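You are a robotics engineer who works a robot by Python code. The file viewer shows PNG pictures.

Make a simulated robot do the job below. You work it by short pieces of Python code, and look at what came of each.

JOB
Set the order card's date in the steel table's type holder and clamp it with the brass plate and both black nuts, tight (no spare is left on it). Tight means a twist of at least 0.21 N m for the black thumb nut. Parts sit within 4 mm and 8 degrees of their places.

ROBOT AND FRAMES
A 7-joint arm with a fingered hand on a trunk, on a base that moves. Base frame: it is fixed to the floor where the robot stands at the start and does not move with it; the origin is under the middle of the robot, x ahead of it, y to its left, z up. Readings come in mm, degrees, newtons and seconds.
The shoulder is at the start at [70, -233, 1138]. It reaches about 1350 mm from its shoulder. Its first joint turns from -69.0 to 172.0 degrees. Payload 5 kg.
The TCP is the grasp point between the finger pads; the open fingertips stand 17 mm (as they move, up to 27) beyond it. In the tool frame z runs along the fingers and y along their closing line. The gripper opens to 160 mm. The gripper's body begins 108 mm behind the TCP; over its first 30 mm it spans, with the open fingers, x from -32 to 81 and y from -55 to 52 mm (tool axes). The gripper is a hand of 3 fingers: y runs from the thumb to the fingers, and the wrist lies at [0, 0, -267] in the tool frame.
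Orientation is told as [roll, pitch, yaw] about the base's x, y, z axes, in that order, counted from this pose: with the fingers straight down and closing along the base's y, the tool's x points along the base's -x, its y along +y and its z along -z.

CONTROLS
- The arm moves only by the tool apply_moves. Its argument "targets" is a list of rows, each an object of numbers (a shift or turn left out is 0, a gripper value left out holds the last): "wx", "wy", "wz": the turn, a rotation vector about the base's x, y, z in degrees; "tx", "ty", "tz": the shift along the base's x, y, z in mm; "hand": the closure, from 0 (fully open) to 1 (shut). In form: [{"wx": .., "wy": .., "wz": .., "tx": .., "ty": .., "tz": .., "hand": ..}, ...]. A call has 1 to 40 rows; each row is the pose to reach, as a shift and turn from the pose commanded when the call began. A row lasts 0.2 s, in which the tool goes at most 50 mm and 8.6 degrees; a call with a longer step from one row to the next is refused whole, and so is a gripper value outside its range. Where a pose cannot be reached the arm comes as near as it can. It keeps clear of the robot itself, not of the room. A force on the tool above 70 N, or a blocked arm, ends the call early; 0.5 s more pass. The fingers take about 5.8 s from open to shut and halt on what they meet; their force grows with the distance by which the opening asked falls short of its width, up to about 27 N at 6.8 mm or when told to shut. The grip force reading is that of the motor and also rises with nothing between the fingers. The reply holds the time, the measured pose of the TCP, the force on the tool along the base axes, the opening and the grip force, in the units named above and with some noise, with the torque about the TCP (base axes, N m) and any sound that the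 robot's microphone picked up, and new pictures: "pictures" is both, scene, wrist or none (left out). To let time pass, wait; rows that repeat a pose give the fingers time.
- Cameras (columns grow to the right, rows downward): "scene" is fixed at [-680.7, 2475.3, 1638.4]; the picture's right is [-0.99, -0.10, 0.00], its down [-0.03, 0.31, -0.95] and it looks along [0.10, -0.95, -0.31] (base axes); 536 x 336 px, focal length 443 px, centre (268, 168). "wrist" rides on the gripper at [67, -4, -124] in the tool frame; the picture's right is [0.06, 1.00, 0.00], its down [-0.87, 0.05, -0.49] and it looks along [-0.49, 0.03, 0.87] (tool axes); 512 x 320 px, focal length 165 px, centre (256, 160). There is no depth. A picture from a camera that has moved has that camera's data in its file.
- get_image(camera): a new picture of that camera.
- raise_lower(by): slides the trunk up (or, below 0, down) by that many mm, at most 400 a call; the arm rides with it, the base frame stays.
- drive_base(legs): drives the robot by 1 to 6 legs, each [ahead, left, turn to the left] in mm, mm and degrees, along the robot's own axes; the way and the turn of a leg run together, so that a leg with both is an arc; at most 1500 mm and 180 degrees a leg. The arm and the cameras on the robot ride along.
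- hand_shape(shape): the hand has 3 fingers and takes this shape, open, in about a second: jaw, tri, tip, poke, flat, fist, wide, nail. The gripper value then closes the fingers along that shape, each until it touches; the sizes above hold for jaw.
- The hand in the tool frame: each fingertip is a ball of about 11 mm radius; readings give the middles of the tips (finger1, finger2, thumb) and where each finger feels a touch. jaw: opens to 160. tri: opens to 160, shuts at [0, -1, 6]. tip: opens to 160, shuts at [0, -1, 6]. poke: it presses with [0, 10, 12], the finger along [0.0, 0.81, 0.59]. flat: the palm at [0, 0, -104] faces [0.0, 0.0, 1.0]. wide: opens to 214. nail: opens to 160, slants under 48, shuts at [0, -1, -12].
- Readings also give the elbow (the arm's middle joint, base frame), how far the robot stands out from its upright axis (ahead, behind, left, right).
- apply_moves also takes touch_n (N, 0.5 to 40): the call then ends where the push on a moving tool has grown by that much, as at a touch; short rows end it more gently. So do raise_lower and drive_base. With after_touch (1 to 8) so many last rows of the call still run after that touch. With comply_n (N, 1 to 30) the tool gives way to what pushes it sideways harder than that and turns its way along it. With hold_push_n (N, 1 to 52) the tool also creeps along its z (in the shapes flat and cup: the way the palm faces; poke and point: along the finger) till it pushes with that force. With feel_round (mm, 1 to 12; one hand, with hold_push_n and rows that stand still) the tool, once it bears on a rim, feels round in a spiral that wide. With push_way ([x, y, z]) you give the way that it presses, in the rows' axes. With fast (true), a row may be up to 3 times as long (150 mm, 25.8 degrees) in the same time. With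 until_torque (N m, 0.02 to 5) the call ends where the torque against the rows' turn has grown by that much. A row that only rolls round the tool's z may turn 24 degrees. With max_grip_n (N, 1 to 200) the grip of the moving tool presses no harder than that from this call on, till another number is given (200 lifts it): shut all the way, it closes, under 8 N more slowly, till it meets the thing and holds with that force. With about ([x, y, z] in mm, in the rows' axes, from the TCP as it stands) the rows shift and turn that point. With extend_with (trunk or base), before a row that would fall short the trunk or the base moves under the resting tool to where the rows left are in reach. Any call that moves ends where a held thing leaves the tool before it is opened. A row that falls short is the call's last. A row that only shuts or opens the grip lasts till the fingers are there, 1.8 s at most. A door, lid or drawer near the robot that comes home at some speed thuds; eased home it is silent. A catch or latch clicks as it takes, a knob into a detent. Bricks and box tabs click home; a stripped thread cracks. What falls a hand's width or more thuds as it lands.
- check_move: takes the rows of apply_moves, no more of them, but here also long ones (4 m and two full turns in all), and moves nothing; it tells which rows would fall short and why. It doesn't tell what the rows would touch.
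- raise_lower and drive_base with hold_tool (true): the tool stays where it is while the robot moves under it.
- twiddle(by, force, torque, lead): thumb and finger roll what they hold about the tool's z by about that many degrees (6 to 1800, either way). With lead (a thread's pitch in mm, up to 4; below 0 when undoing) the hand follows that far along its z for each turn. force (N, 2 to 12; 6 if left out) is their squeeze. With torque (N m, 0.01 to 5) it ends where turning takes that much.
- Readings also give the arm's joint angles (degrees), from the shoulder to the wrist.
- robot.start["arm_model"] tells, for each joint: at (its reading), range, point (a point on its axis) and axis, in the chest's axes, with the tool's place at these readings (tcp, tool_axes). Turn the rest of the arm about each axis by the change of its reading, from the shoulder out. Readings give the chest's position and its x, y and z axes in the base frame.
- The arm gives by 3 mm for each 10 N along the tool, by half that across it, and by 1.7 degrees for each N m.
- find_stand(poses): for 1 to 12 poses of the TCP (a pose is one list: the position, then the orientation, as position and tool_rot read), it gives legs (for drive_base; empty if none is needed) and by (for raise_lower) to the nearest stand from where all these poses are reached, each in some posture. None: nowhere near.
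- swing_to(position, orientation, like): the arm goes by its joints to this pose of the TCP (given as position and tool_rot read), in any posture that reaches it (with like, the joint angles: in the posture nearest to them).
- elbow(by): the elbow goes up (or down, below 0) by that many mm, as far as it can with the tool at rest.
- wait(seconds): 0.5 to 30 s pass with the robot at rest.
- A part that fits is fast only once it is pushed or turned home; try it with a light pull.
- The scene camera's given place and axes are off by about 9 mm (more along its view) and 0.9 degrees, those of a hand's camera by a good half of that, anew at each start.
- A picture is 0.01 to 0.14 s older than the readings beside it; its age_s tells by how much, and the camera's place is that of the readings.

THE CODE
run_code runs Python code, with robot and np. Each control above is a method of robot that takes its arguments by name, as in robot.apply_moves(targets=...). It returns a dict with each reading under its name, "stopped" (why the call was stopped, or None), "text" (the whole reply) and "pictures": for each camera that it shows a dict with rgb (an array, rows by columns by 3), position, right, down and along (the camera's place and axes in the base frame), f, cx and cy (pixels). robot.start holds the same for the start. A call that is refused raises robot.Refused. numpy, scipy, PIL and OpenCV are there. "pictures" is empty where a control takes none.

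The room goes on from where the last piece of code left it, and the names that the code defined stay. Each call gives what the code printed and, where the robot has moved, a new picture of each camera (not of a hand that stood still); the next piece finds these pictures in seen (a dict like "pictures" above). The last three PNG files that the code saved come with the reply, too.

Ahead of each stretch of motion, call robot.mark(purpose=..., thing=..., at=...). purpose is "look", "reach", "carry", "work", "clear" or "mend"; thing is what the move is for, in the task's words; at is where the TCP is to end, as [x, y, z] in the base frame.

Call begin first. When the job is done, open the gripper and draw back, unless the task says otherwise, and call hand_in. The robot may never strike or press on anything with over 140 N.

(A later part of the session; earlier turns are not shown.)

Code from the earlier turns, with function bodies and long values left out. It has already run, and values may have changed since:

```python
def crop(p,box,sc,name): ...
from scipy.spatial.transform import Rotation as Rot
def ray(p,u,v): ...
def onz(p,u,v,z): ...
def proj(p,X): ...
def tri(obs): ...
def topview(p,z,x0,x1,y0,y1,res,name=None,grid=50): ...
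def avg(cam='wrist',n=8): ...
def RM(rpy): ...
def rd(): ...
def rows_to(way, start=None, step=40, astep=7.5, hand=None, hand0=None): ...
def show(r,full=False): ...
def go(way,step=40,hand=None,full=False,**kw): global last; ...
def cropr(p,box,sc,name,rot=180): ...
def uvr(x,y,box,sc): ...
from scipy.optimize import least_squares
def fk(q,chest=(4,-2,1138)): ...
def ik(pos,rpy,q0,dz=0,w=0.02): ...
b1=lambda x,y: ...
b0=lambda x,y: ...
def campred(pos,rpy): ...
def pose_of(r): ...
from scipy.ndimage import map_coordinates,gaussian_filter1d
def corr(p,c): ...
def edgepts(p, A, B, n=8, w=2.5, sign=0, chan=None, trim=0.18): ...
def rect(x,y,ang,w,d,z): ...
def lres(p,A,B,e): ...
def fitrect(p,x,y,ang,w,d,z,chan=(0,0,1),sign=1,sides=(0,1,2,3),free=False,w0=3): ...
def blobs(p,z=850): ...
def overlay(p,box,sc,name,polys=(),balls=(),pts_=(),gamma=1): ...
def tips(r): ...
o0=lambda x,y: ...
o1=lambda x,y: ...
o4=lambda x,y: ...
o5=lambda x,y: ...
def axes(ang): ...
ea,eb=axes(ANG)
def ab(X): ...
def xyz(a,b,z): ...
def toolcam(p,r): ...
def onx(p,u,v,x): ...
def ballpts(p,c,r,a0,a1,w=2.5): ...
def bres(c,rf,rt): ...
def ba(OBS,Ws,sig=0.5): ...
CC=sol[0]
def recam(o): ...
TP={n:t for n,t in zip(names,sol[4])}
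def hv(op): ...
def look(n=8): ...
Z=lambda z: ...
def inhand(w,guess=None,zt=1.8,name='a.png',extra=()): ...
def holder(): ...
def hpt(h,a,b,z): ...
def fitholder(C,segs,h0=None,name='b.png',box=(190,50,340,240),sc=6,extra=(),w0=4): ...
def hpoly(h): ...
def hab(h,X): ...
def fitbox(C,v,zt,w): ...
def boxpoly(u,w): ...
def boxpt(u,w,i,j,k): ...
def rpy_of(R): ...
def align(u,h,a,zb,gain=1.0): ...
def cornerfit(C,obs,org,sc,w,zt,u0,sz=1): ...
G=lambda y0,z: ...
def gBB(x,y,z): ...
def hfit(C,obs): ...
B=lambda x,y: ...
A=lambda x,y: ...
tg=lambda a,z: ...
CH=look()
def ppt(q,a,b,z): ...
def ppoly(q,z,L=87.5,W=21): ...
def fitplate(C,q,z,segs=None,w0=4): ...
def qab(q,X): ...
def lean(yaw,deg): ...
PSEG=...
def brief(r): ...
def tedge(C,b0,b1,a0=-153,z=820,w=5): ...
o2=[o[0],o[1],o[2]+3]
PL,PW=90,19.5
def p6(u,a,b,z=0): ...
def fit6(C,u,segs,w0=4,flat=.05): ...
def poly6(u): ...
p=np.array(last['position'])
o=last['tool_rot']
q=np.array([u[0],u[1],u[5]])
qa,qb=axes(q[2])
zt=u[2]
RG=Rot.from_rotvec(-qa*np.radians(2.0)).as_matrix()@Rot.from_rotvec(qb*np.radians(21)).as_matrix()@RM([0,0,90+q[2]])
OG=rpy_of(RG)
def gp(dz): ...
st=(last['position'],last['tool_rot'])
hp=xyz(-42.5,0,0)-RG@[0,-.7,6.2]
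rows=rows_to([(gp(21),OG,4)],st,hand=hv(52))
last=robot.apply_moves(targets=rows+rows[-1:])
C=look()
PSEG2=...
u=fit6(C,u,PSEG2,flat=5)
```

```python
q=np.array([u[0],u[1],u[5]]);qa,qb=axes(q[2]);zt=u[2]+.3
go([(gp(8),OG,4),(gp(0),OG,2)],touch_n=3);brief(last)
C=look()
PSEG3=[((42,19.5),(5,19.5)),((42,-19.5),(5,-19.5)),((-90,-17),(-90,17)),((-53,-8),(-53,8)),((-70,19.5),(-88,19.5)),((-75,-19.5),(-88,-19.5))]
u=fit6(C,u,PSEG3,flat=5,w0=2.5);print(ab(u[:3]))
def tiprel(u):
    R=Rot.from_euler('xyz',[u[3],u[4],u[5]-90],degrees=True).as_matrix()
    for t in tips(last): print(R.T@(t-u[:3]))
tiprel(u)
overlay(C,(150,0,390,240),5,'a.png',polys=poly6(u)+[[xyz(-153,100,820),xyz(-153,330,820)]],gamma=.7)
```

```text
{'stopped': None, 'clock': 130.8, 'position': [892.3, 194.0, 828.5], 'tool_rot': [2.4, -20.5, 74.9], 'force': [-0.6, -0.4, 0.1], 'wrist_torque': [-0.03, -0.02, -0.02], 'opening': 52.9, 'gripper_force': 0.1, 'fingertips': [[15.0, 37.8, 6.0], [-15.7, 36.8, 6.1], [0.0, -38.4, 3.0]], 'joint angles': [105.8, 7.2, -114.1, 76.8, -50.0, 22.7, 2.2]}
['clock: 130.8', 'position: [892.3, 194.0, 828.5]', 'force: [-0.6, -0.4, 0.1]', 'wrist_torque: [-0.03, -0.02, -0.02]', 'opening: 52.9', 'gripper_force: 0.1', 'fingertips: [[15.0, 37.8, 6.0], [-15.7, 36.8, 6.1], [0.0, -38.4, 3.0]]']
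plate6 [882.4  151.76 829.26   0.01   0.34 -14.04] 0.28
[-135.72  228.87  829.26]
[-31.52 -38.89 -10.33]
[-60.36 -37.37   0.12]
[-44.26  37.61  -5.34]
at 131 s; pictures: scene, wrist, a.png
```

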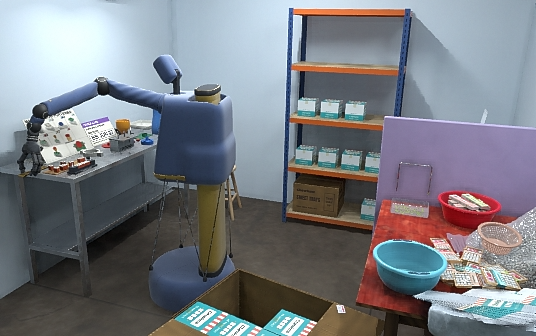

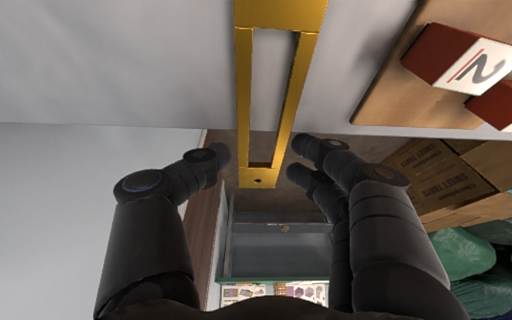

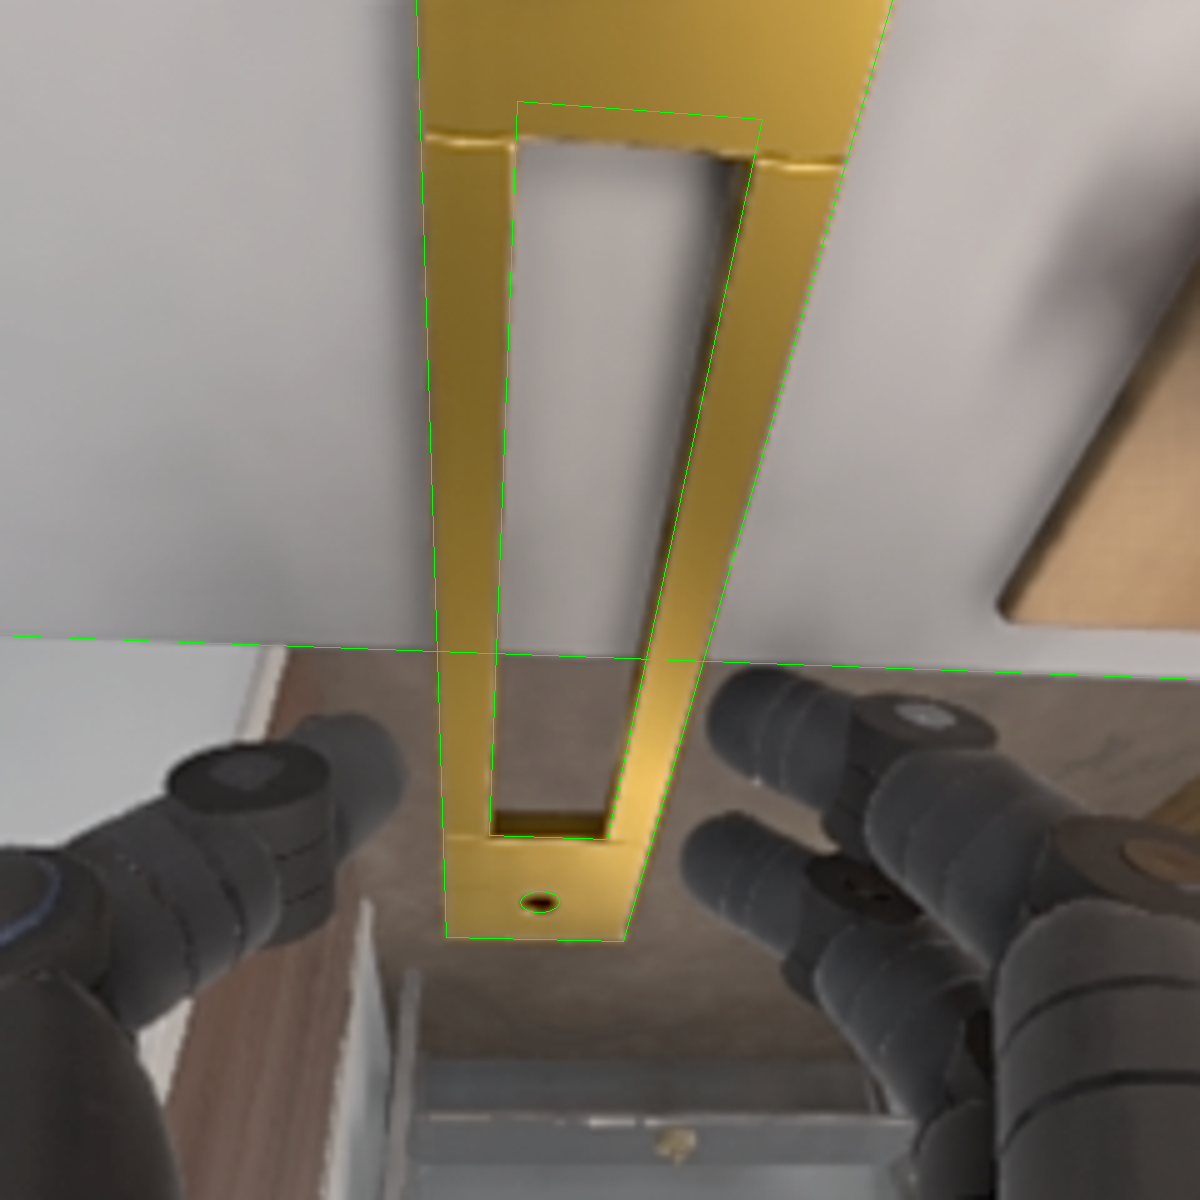

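```python
PSEG3=[((42,19.5),(5,19.5)),((42,-19.5),(5,-19.5)),((-90,-17),(-90,17)),((53,-8),(53,8)),((-70,19.5),(-88,19.5)),((-75,-19.5),(-88,-19.5))]
u=fit6(C,np.r_[xyz(-139.3,228.8,827.6),0,0,-14],PSEG3,flat=5,w0=4);print(ab(u[:3]));tiprel(u)
u_=fit6(C,u,PSEG3,flat=.1,w0=2);print(ab(u_[:3]));tiprel(u_)
overlay(C,(150,0,390,240),5,'a.png',polys=poly6(u)+[[p6(u,-53,-11,-8),p6(u,-53,11,-8)]],gamma=.7)
```

```text
plate6 [882.98 154.24 828.82  -0.    -0.01 -14.01] 0.17
[-138.26  228.84  828.82]
[-29.06 -38.83  -9.7 ]
[-57.84 -37.29   0.92]
[-41.72  37.68  -4.62]
plate6 [882.99 154.24 828.78  -0.3    0.   -14.01] 0.18
[-138.28  228.85  828.78]
[-29.04 -38.79  -9.88]
[-57.83 -37.31   0.75]
[-41.71  37.69  -4.4 ]
at 131 s; pictures: a.png
```

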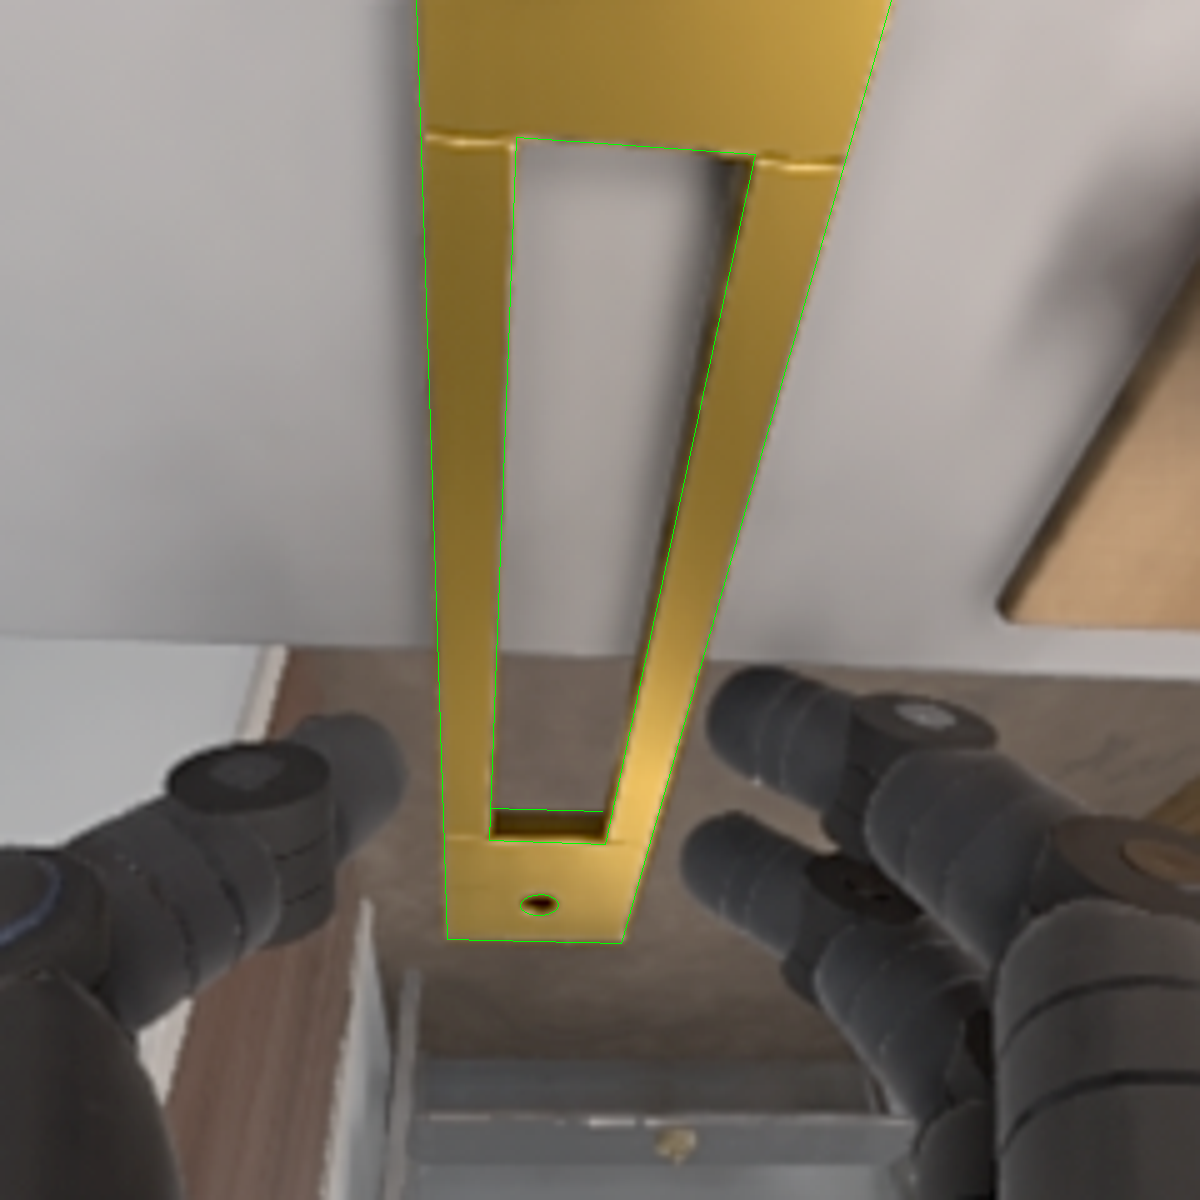

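```python
last=robot.apply_moves(targets=[dict(hand=1)]*2,max_grip_n=26);brief(last)
C=look();u=fit6(C,u,PSEG3,flat=.1,w0=4);print(ab(u[:3]));tiprel(u)
overlay(C,(150,0,390,240),5,'a.png',polys=poly6(u),gamma=.7)
```

```text
['clock: 132.4', 'position: [892.3, 194.1, 828.5]', 'force: [-0.1, -0.6, -0.6]', 'mean force: [-0.07, 0.02, 0.02]', 'wrist_torque: [0.01, -0.02, 0.03]', 'opening: 35.5', 'gripper_force: 26.1', 'fingertips: [[15.2, 27.0, 6.0], [-14.3, 26.9, 6.3], [-0.1, -29.4, 3.9]]', 'touch: [[15.1, 19.6, 5.2], [-14.9, 20.0, 6.9], [0.2, -19.7, 5.2]]']
plate6 [883.16 154.13 828.88   0.1   -0.09 -14.28] 0.16
[-138.2   229.04  828.88]
[-28.93 -28.4  -10.32]
[-56.63 -27.89  -0.18]
[-42.42  28.25  -4.98]
at 132 s; pictures: scene, wrist, a.png
```

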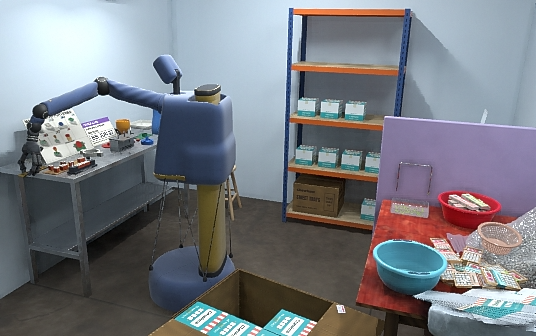

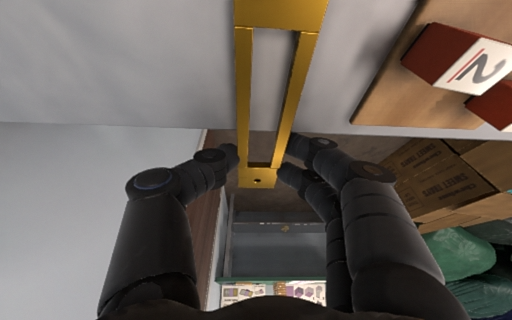

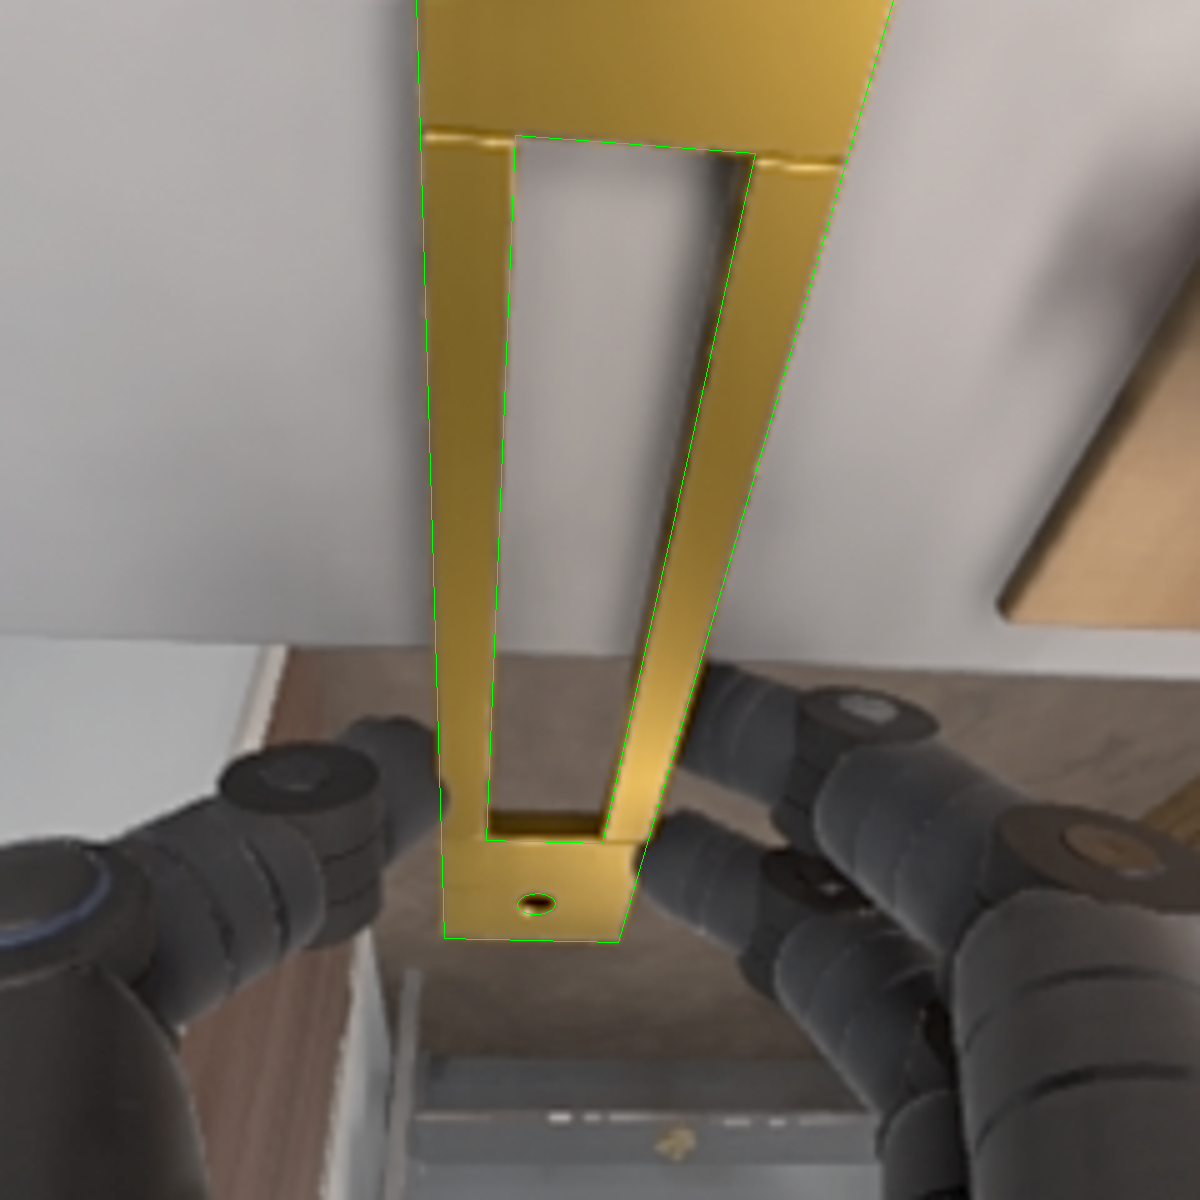

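```python
def carry_u(u,r0,r1):
    D=RM(r1['tool_rot'])@RM(r0['tool_rot']).T
    e=(Rot.from_matrix(D)*Rot.from_euler('xyz',[u[3],u[4],u[5]-90],degrees=True)).as_euler('xyz',degrees=True)
    return np.r_[np.array(r1['position'])+D@(u[:3]-r0['position']),e[0],e[1],e[2]+90]
r0=last;p=np.array(last['position']);o=last['tool_rot']
robot.mark(purpose='carry',thing='brass plate',at=(xyz(-40,0,867)).tolist())
go([(p+Z(6),o,2),(p+Z(18)+qa*2,o,4),(p+Z(24)+qa*12,o,6),(p+Z(26)+qa*40,o,10),(p+Z(26)+qa*40,o,10)]);brief(last)
C=look();up=carry_u(u,r0,last);print(up);u=fit6(C,up,PSEG3,flat=.1,w0=5);tiprel(u)
overlay(C,(150,0,390,240),5,'a.png',polys=poly6(u),gamma=.7)
```

```text
{'stopped': None, 'clock': 135.1, 'position': [883.8, 153.3, 854.7], 'tool_rot': [2.2, -20.8, 75.0], 'force': [0.6, -0.1, -3.0], 'wrist_torque': [0.17, -0.06, -0.01], 'opening': 34.8, 'gripper_force': 25.8, 'fingertips': [[15.0, 26.8, 6.7], [-14.3, 26.9, 6.3], [-0.1, -29.4, 3.9]], 'joint angles': [107.9, 11.5, -113.8, 81.5, -50.3, 22.7, 2.3]}
['clock: 135.1', 'position: [883.8, 153.3, 854.7]', 'force: [0.6, -0.1, -3.0]', 'wrist_torque: [0.17, -0.06, -0.01]', 'opening: 34.8', 'gripper_force: 25.8', 'fingertips: [[15.0, 26.8, 6.7], [-14.3, 26.9, 6.3], [-0.1, -29.4, 3.9]]', 'touch: [[15.6, 19.0, 6.2], [-15.5, 20.4, 7.1], [-1.0, -20.7, 5.2]]']
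[874.75 113.31 854.93   0.01   0.11 -14.15]
plate6 [873.93 115.47 851.33  -0.12   4.2  -14.79] 0.2
[-26.58 -27.18  -9.28]
[-54.55 -27.18  -0.52]
[-40.67  29.13  -4.22]
at 135 s; pictures: scene, wrist, a.png
```

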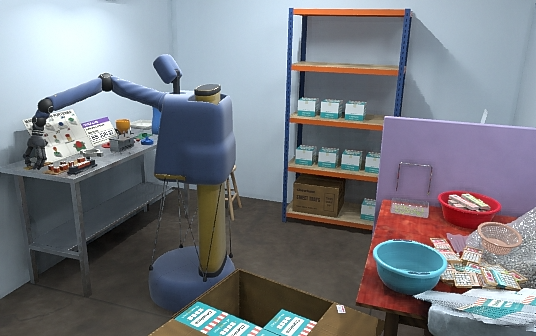

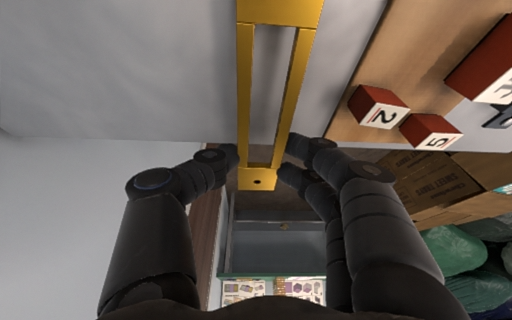

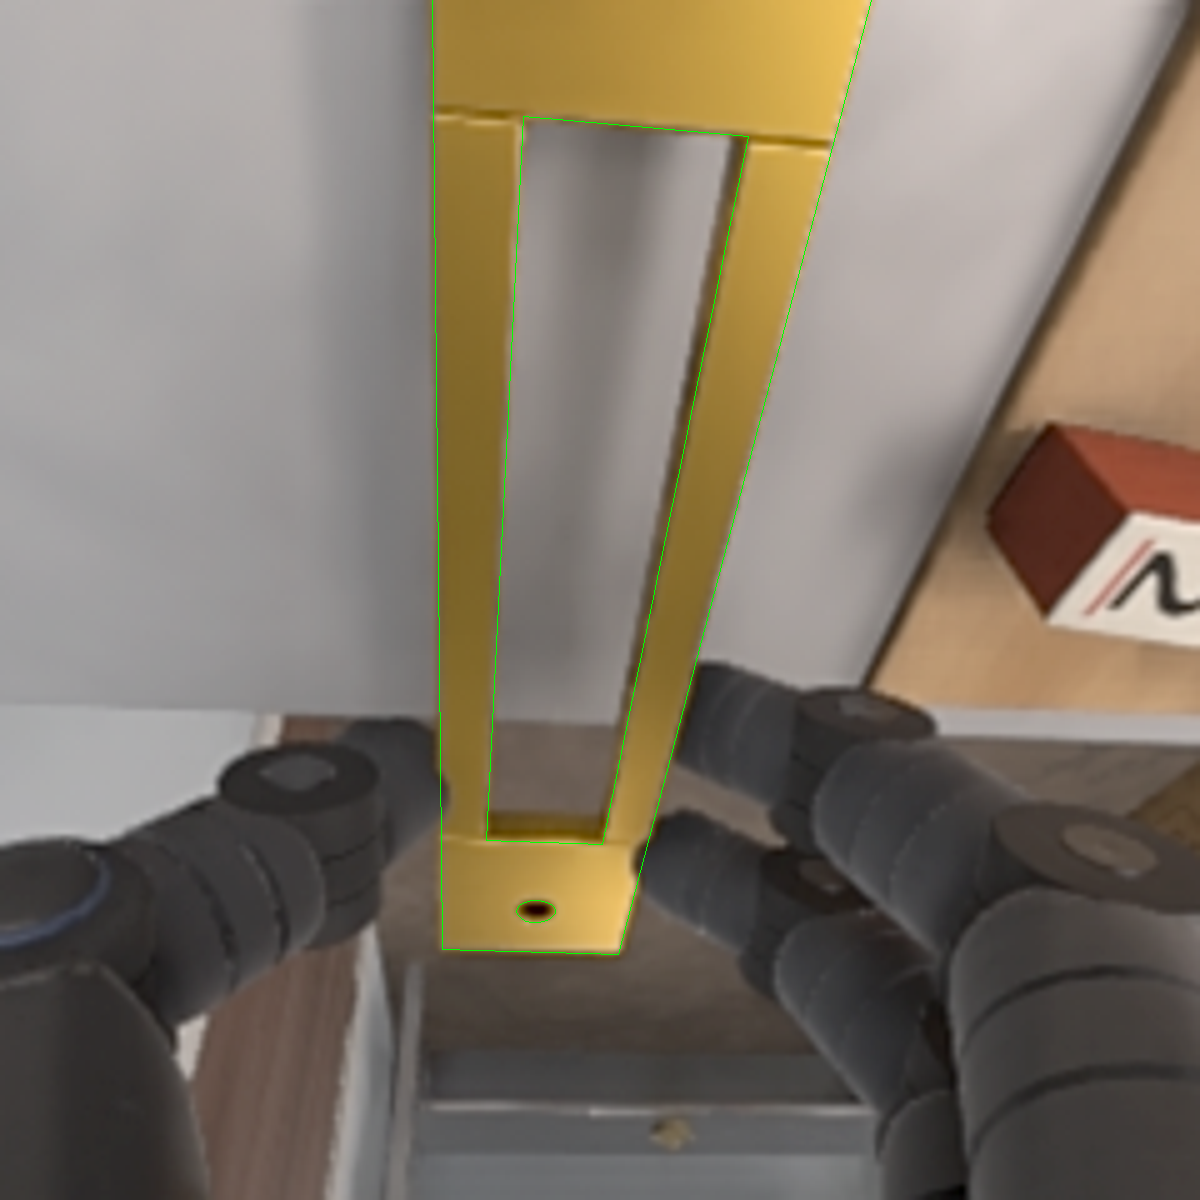

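```python
def plate_to(u,pos,ang,pitch=0,roll_gain=0):
    Rp=Rot.from_euler('xyz',[u[3]*roll_gain,u[4],u[5]-90],degrees=True);Rt=Rot.from_euler('xyz',[0,pitch,ang-90],degrees=True)
    D=(Rt*Rp.inv()).as_matrix()
    return np.array(pos)+D@(np.array(last['position'])-u[:3]),rpy_of(D@RM(last['tool_rot']))
r0=last
pos,o=plate_to(u,xyz(-80,205,903),-13.9)
p=np.array(last['position'])
go([(p+(pos-p)*.1,last['tool_rot'],10),(pos,o,14)],pictures='wrist');brief(last)
C=corr(last['pictures']['wrist'],CC);up=carry_u(u,r0,last);print(up);u=fit6(C,up,PSEG3,flat=.1,w0=5);tiprel(u)
overlay(C,(150,0,390,240),5,'a.png',polys=poly6(u),gamma=.7)
```

```text
{'stopped': None, 'clock': 136.5, 'position': [853.6, 142.6, 904.6], 'tool_rot': [1.9, -16.6, 76.0], 'force': [-0.1, 0.0, -2.1], 'wrist_torque': [0.14, -0.01, 0.04], 'opening': 34.8, 'gripper_force': 25.9, 'fingertips': [[15.0, 26.8, 6.7], [-14.3, 26.9, 6.3], [-0.1, -29.4, 3.9]], 'joint angles': [112.8, 11.3, -113.6, 84.5, -55.0, 25.6, 3.6]}
['clock: 136.5', 'position: [853.6, 142.6, 904.6]', 'force: [-0.1, 0.0, -2.1]', 'wrist_torque: [0.14, -0.01, 0.04]', 'opening: 34.8', 'gripper_force: 25.9', 'fingertips: [[15.0, 26.8, 6.7], [-14.3, 26.9, 6.3], [-0.1, -29.4, 3.9]]', 'touch: [[15.0, 18.6, 5.7], [-15.7, 20.1, 7.0], [0.4, -20.8, 5.0]]']
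[844.3  104.48 904.1    0.15  -0.   -13.88]
plate6 [846.24 103.47 902.88   0.15  -0.13 -13.75] 0.23
[-27.18 -29.23  -7.99]
[-55.12 -29.17   0.83]
[-41.12  27.11  -2.9 ]
at 136 s; pictures: scene, wrist, a.png
```

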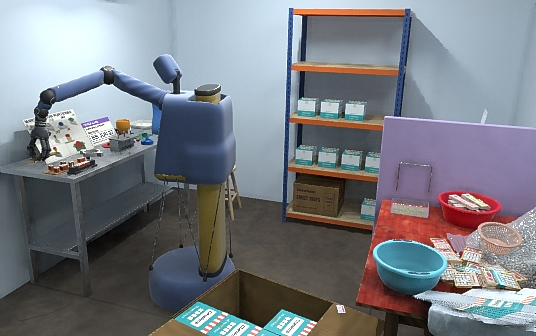

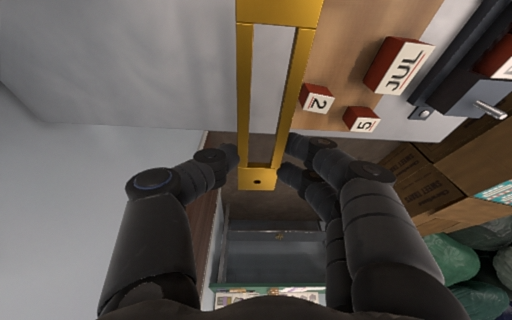

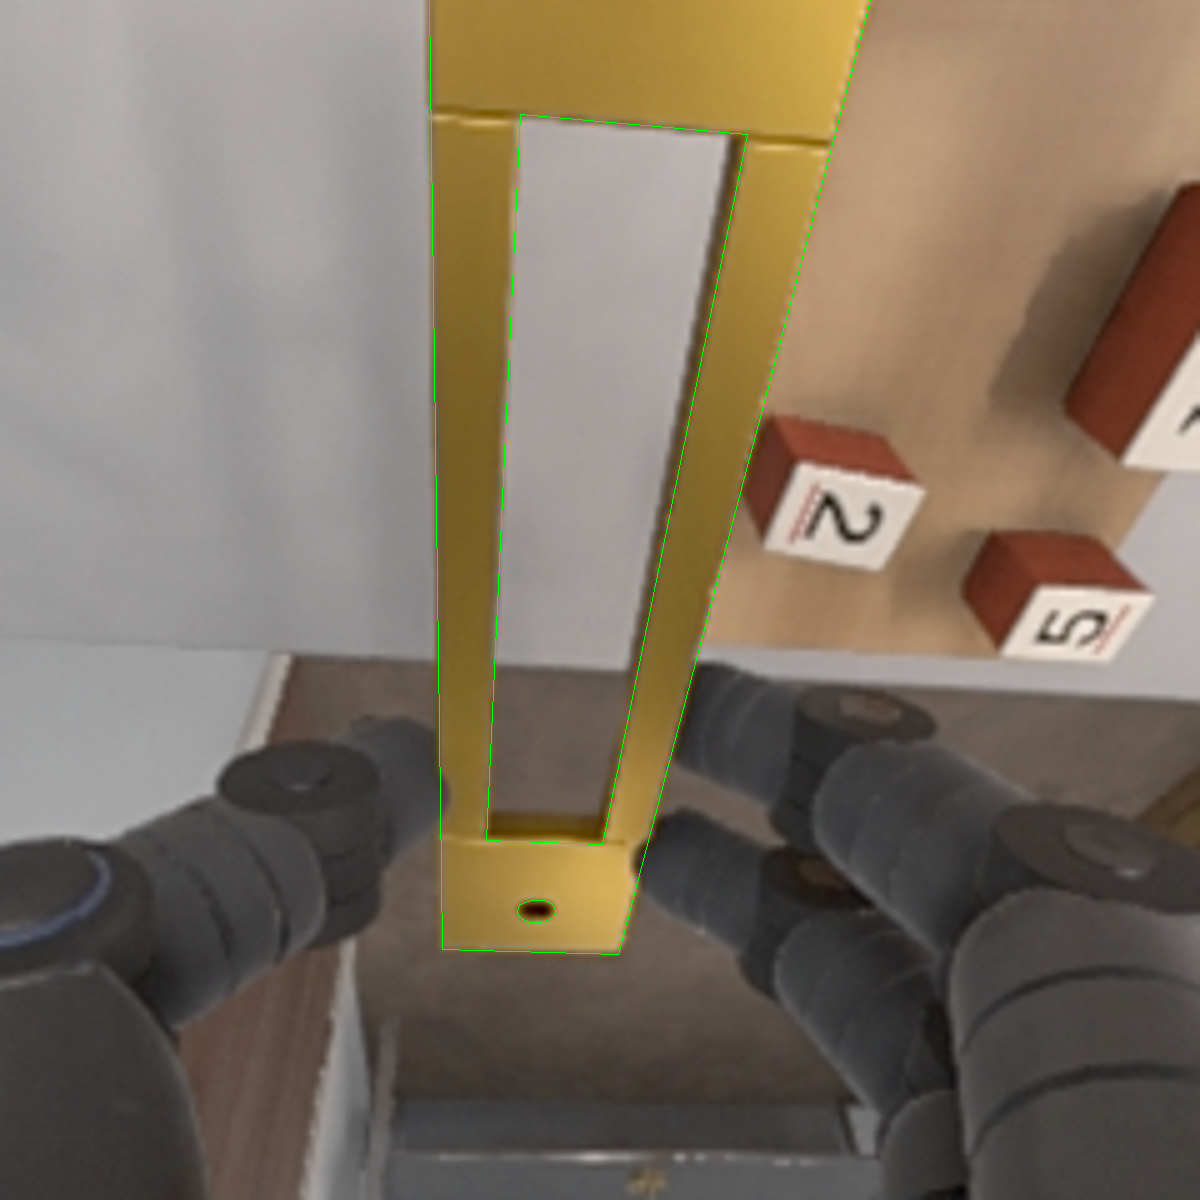

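```python
print(RM(last['tool_rot']).T@(last['pictures']['wrist']['position']-last['position']))
r0=last
pos,o=plate_to(u,xyz(0,1,899),-13.9);p=np.array(last['position']);top=pos+Z(9)
go([(p+(top-p)*.04,o,12),(p+(top-p)*.9,o,24),(top,o,9),(pos,o,3)]);brief(last)
C=look();up=carry_u(u,r0,last);print(up);u=fit6(C,up,PSEG3,flat=.1,w0=5);tiprel(u)
print(RM(last['tool_rot']).T@(avg('wrist',1)['position']-last['position']))
overlay(C,(170,0,370,220),6,'a.png',polys=hpoly(np.array([629,75,-13.9,1])),gamma=.6)
```

```text
[  66.16   -5.11 -122.74]
{'stopped': None, 'clock': 139.9, 'position': [638.2, 114.2, 899.5], 'tool_rot': [2.2, -16.8, 75.9], 'force': [0.4, -0.5, -3.6], 'wrist_torque': [0.11, -0.03, 0.0], 'opening': 35.0, 'gripper_force': 26.4, 'fingertips': [[15.0, 26.8, 6.7], [-14.3, 26.9, 6.3], [-0.1, -29.4, 3.9]], 'joint angles': [115.4, 20.7, -107.7, 116.9, -55.0, 13.0, 23.5]}
['clock: 139.9', 'position: [638.2, 114.2, 899.5]', 'force: [0.4, -0.5, -3.6]', 'wrist_torque: [0.11, -0.03, 0.0]', 'opening: 35.0', 'gripper_force: 26.4', 'fingertips: [[15.0, 26.8, 6.7], [-14.3, 26.9, 6.3], [-0.1, -29.4, 3.9]]', 'touch: [[15.3, 19.2, 5.7], [-15.1, 20.1, 6.7], [-0.2, -20.2, 4.4]]']
[630.82  75.08 897.63  -0.13   0.07 -13.76]
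plate6 [630.41  74.47 900.09   0.15  -0.2  -13.56] 0.22
[-28.02 -28.92 -10.17]
[-55.92 -28.72  -1.22]
[-41.74  27.49  -5.29]
[  66.33   -4.75 -125.07]
at 140 s; pictures: scene, wrist, a.png
```

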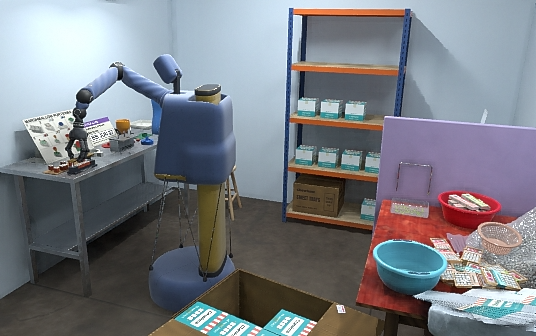

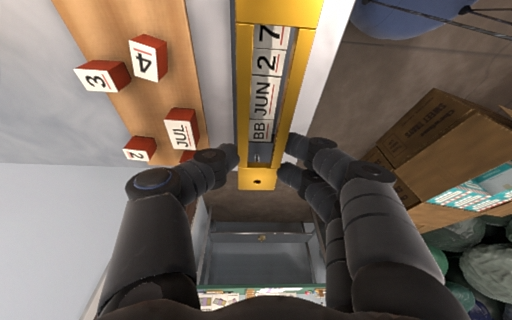

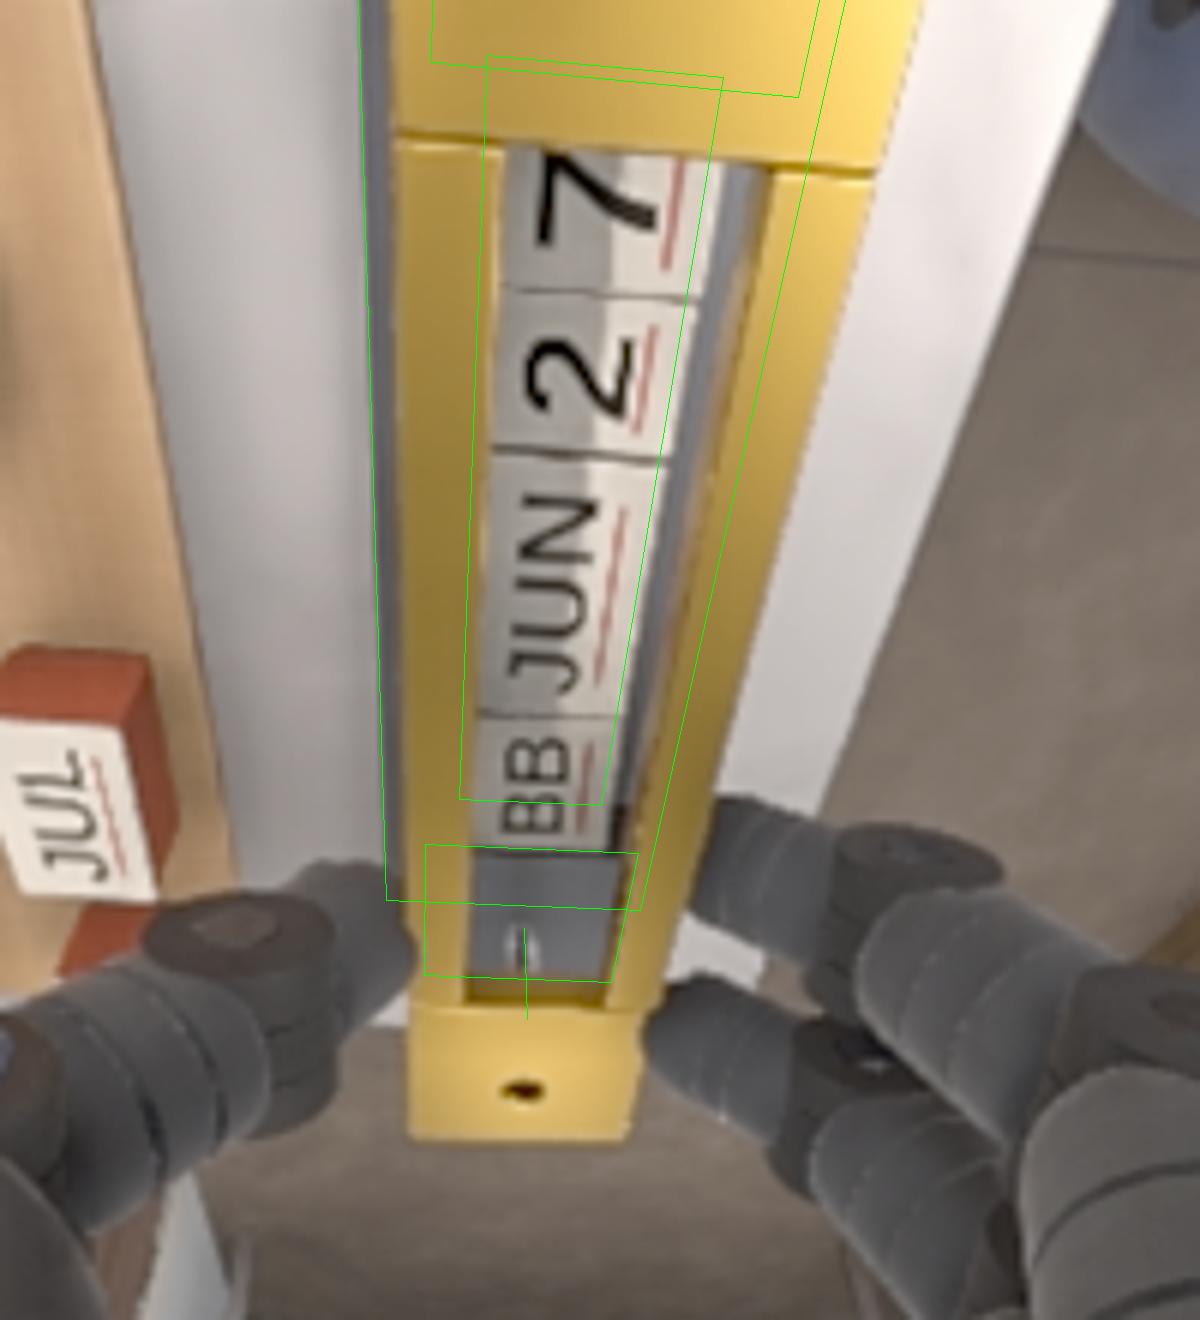

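```python
SEG5=[((95,-28,830),(95,-13,830)),((95,13,830),(95,28,830)),((90,30,830),(10,30,830)),((90,-30,830),(20,-30,830)),((-90,-17,858),(-90,-6,858)),((-90,6,858),(-90,17,858)),((-75,-19.5,858),(-88,-19.5,858)),((-75,19.5,858),(-88,19.5,858))]
hH=fitholder(CH,SEG5,h0=[629,75,-13.8,.6],box=(205,10,325,240),sc=6)
for a_,w in ((-39,28),(-4,40),(26,18),(44,18)):
    g=hpt(hH,a_,0,859);vv,E,e=fitrect(CH,g[0],g[1],-14,w,26,g[2],free=True,w0=1.5);print(vv,round(e,2),hab(hH,[vv[0],vv[1],g[2]]))
from scipy.ndimage import gaussian_filter,grey_closing
def ink(C):
    g=C['rgb'][...,1].astype(float);return gaussian_filter(1-g/np.maximum(grey_closing(g,size=(7,7)),1),.7)
AA,BB_=np.meshgrid(np.arange(-51,42,.5),np.arange(-10.5,10,.5))
def samp(C,I,h,z=859):
    A,B=axes(h[2]);P=np.array([h[0],h[1],z+h[3]])+AA[...,None]*A+BB_[...,None]*B;uv=proj(C,P)
    return map_coordinates(I,[uv[...,1]-.5,uv[...,0]-.5],order=1)
ref=samp(CH,ink(CH),hH)
def hreg(C,h0):
    I=ink(C);r=least_squares(lambda h:(samp(C,I,h)-ref).ravel(),h0,diff_step=None,x_scale=1)
    print('reg',r.x,r.fun.std(),ref.std());return r.x
h=hreg(C,[629,75,-13.9,1])
for n in('3','4'):
  for CX,hx in((CH,hH),(C,h)):
    vv,E,e=fitrect(CX,*(TP[n][:3]+[1.5,.5,0]),18,26,852.5+hx[3],free=True,w0=3);print(n,vv,round(e,2),hab(hx,[vv[0],vv[1],0]))
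print('holes',hab(h,p6(u,-75,0,-8)),hab(h,p6(u,75,0,-8)))
print('far hole px',hab(h,onz(C,170+523/6,1090/6,p6(u,-75,0)[2])),'stud',hab(h,onz(C,170+521/6,935/6,858+h[3])))
```

```text
holder [629.5   73.63 -13.93   1.63] rms 0.16 shift ab [0.48 1.91]
[638.76 111.06 -13.25  27.55  26.4 ] 0.17 [-38.56  -0.03 859.  ]
[630.78  77.13 -13.8   38.78  26.01] 0.08 [ -3.71   0.39 859.  ]
[623.42  48.47 -13.79  17.19  26.08] 0.11 [ 25.88   0.15 859.  ]
[618.57  30.7  -13.17  17.41  25.9 ] 0.09 [ 44.3   -0.28 859.  ]
reg [629.37  75.12 -14.01   1.88] 0.041513609339423684 0.176172810660738
3 [767.32  39.27 -14.44  18.08  26.58] 0.06 [  0.17 142.03  -1.63]
3 [766.77  40.54 -14.16  17.92  26.27] 0.09 [  0.3  141.68  -1.88]
4 [718.88  33.7   60.62  17.95  26.33] 0.09 [17.24 96.36 -1.63]
4 [718.51  35.12  61.4   17.94  26.21] 0.07 [17.23 96.17 -1.88]
holes [-74.6    0.61 889.94] [ 75.4    1.76 890.48]
far hole px [-73.82   0.67 897.94] stud [-75.89  -0.   858.  ]
at 140 s; pictures: b.png
```

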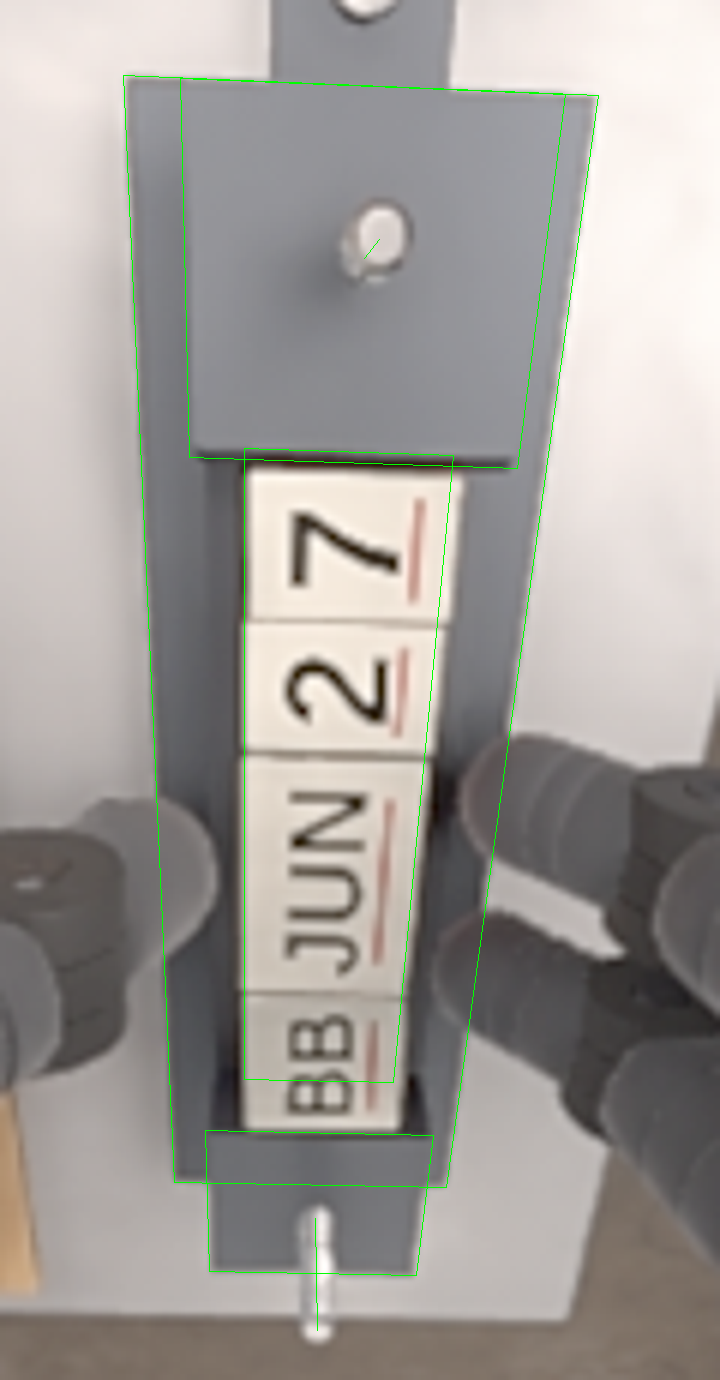

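```python
r0=last
pos,o=plate_to(u,hpt(h,0,0,892.5),h[2])
go([(pos,o,1.5)],touch_n=3);brief(last)
C=look();up=carry_u(u,r0,last);u=fit6(C,up,PSEG3,flat=.1,w0=5);h=hreg(C,h)
print('holes',hab(h,p6(u,-75,0,-8)),hab(h,p6(u,75,0,-8)))
```

```text
{'stopped': None, 'clock': 141.0, 'position': [634.9, 114.7, 893.6], 'tool_rot': [2.3, -17.2, 75.2], 'force': [-0.3, 0.6, -3.3], 'wrist_torque': [0.11, -0.03, 0.0], 'opening': 35.0, 'gripper_force': 26.1, 'fingertips': [[15.0, 26.8, 6.7], [-14.3, 26.9, 6.3], [-0.1, -29.4, 3.9]], 'joint angles': [114.8, 20.8, -107.7, 117.3, -54.8, 12.1, 24.1]}
['clock: 141.0', 'position: [634.9, 114.7, 893.6]', 'force: [-0.3, 0.6, -3.3]', 'wrist_torque: [0.11, -0.03, 0.0]', 'opening: 35.0', 'gripper_force: 26.1', 'fingertips: [[15.0, 26.8, 6.7], [-14.3, 26.9, 6.3], [-0.1, -29.4, 3.9]]', 'touch: [[15.3, 18.9, 5.9], [-15.0, 20.1, 7.4], [0.5, -20.1, 4.7]]']
plate6 [627.49  74.27 893.89   0.08   0.02 -14.11] 0.15
reg [629.19  73.95 -13.97   1.99] 0.04933390780623457 0.176172810660738
holes [-74.91  -1.53 883.93] [ 75.09  -1.9  883.87]
at 141 s; pictures: scene, wrist
```

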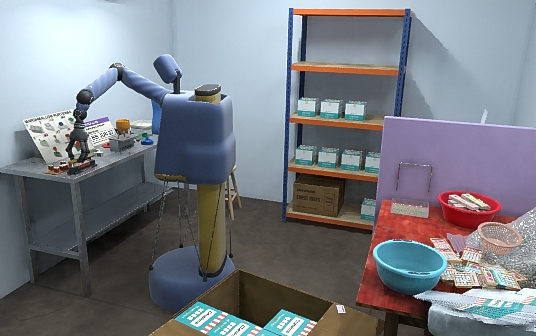

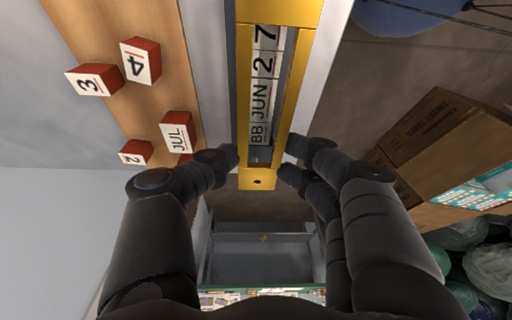

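```python
def nudge(d,wz=0,n=2,**kw):
    global last
    last=robot.apply_moves(targets=[dict(tx=d[0]*i/n,ty=d[1]*i/n,tz=d[2]*i/n,wz=wz*i/n) for i in range(1,n+1)],**kw);brief(last)
def pm():
    global C,u,h
    C=look();up=carry_u(u,r0,last);u=fit6(C,up,PSEG3,flat=.1,w0=5);h=hreg(C,h)
    print('holes',hab(h,p6(u,-75,0,-8)),hab(h,p6(u,75,0,-8)))
r0=last;nudge(eb*1.5-Z(.3),wz=.1);pm()
```

```text
['clock: 141.7', 'position: [638.1, 114.1, 894.6]', 'force: [0.3, 0.7, -3.3]', 'wrist_torque: [0.18, -0.03, 0.01]', 'opening: 35.0', 'gripper_force: 26.3', 'fingertips: [[15.0, 26.8, 6.7], [-14.3, 26.9, 6.3], [-0.1, -29.4, 3.9]]', 'touch: [[15.3, 18.8, 6.5], [-14.7, 19.9, 7.0], [-0.9, -20.1, 4.9]]']
plate6 [628.75  72.89 892.79   0.21   0.04 -14.04] 0.13
reg [628.33  74.31 -14.01   0.46] 0.047368801631661184 0.176172810660738
holes [-73.72   0.83 884.38] [ 76.28   0.75 884.27]
at 142 s; pictures: scene, wrist
```

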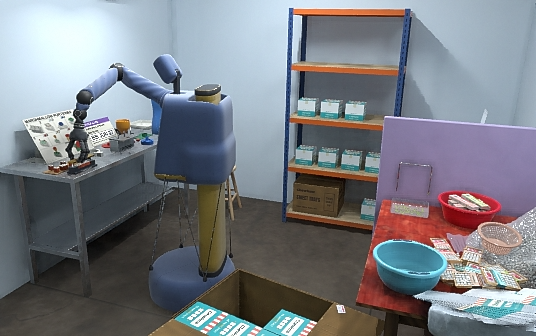

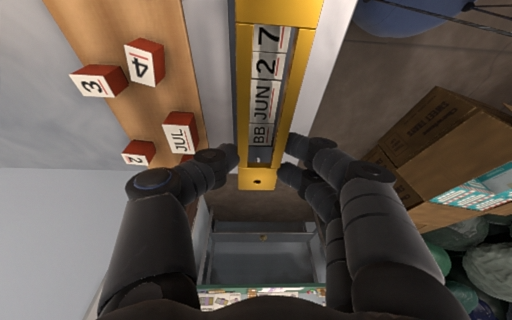

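```python
r0=last;p=np.array(last['position']);o=last['tool_rot'];d=-ea*.9-eb*.7
go([(p+d-Z(.5),o,1),(p+d-Z(9),o,1)],touch_n=2.5);brief(last);pm()
overlay(C,(170,0,370,220),6,'a.png',gamma=.6)
```

```text
{'stopped': None, 'clock': 144.1, 'position': [637.4, 114.7, 884.7], 'tool_rot': [2.3, -17.2, 75.2], 'force': [-0.4, -1.3, -2.9], 'wrist_torque': [0.14, -0.06, -0.01], 'opening': 35.2, 'gripper_force': 26.0, 'fingertips': [[14.9, 26.1, 6.1], [-14.3, 26.9, 6.3], [-0.1, -29.4, 3.9]], 'joint angles': [114.1, 20.7, -108.0, 117.2, -54.7, 11.3, 23.8]}
['clock: 144.1', 'position: [637.4, 114.7, 884.7]', 'force: [-0.4, -1.3, -2.9]', 'wrist_torque: [0.14, -0.06, -0.01]', 'opening: 35.2', 'gripper_force: 26.0', 'fingertips: [[14.9, 26.1, 6.1], [-14.3, 26.9, 6.3], [-0.1, -29.4, 3.9]]', 'touch: [[14.9, 19.0, 6.0], [-14.8, 20.4, 6.8], [-0.4, -20.9, 5.5]]']
plate6 [628.23  75.08 885.43  -0.88  -0.25 -13.93] 0.16
reg [628.13  74.65 -13.96   2.04] 0.05017173337281773 0.176172810660738
holes [-75.41  -0.17 875.05] [ 74.59  -0.1  875.71]
at 144 s; pictures: scene, wrist, a.png
```

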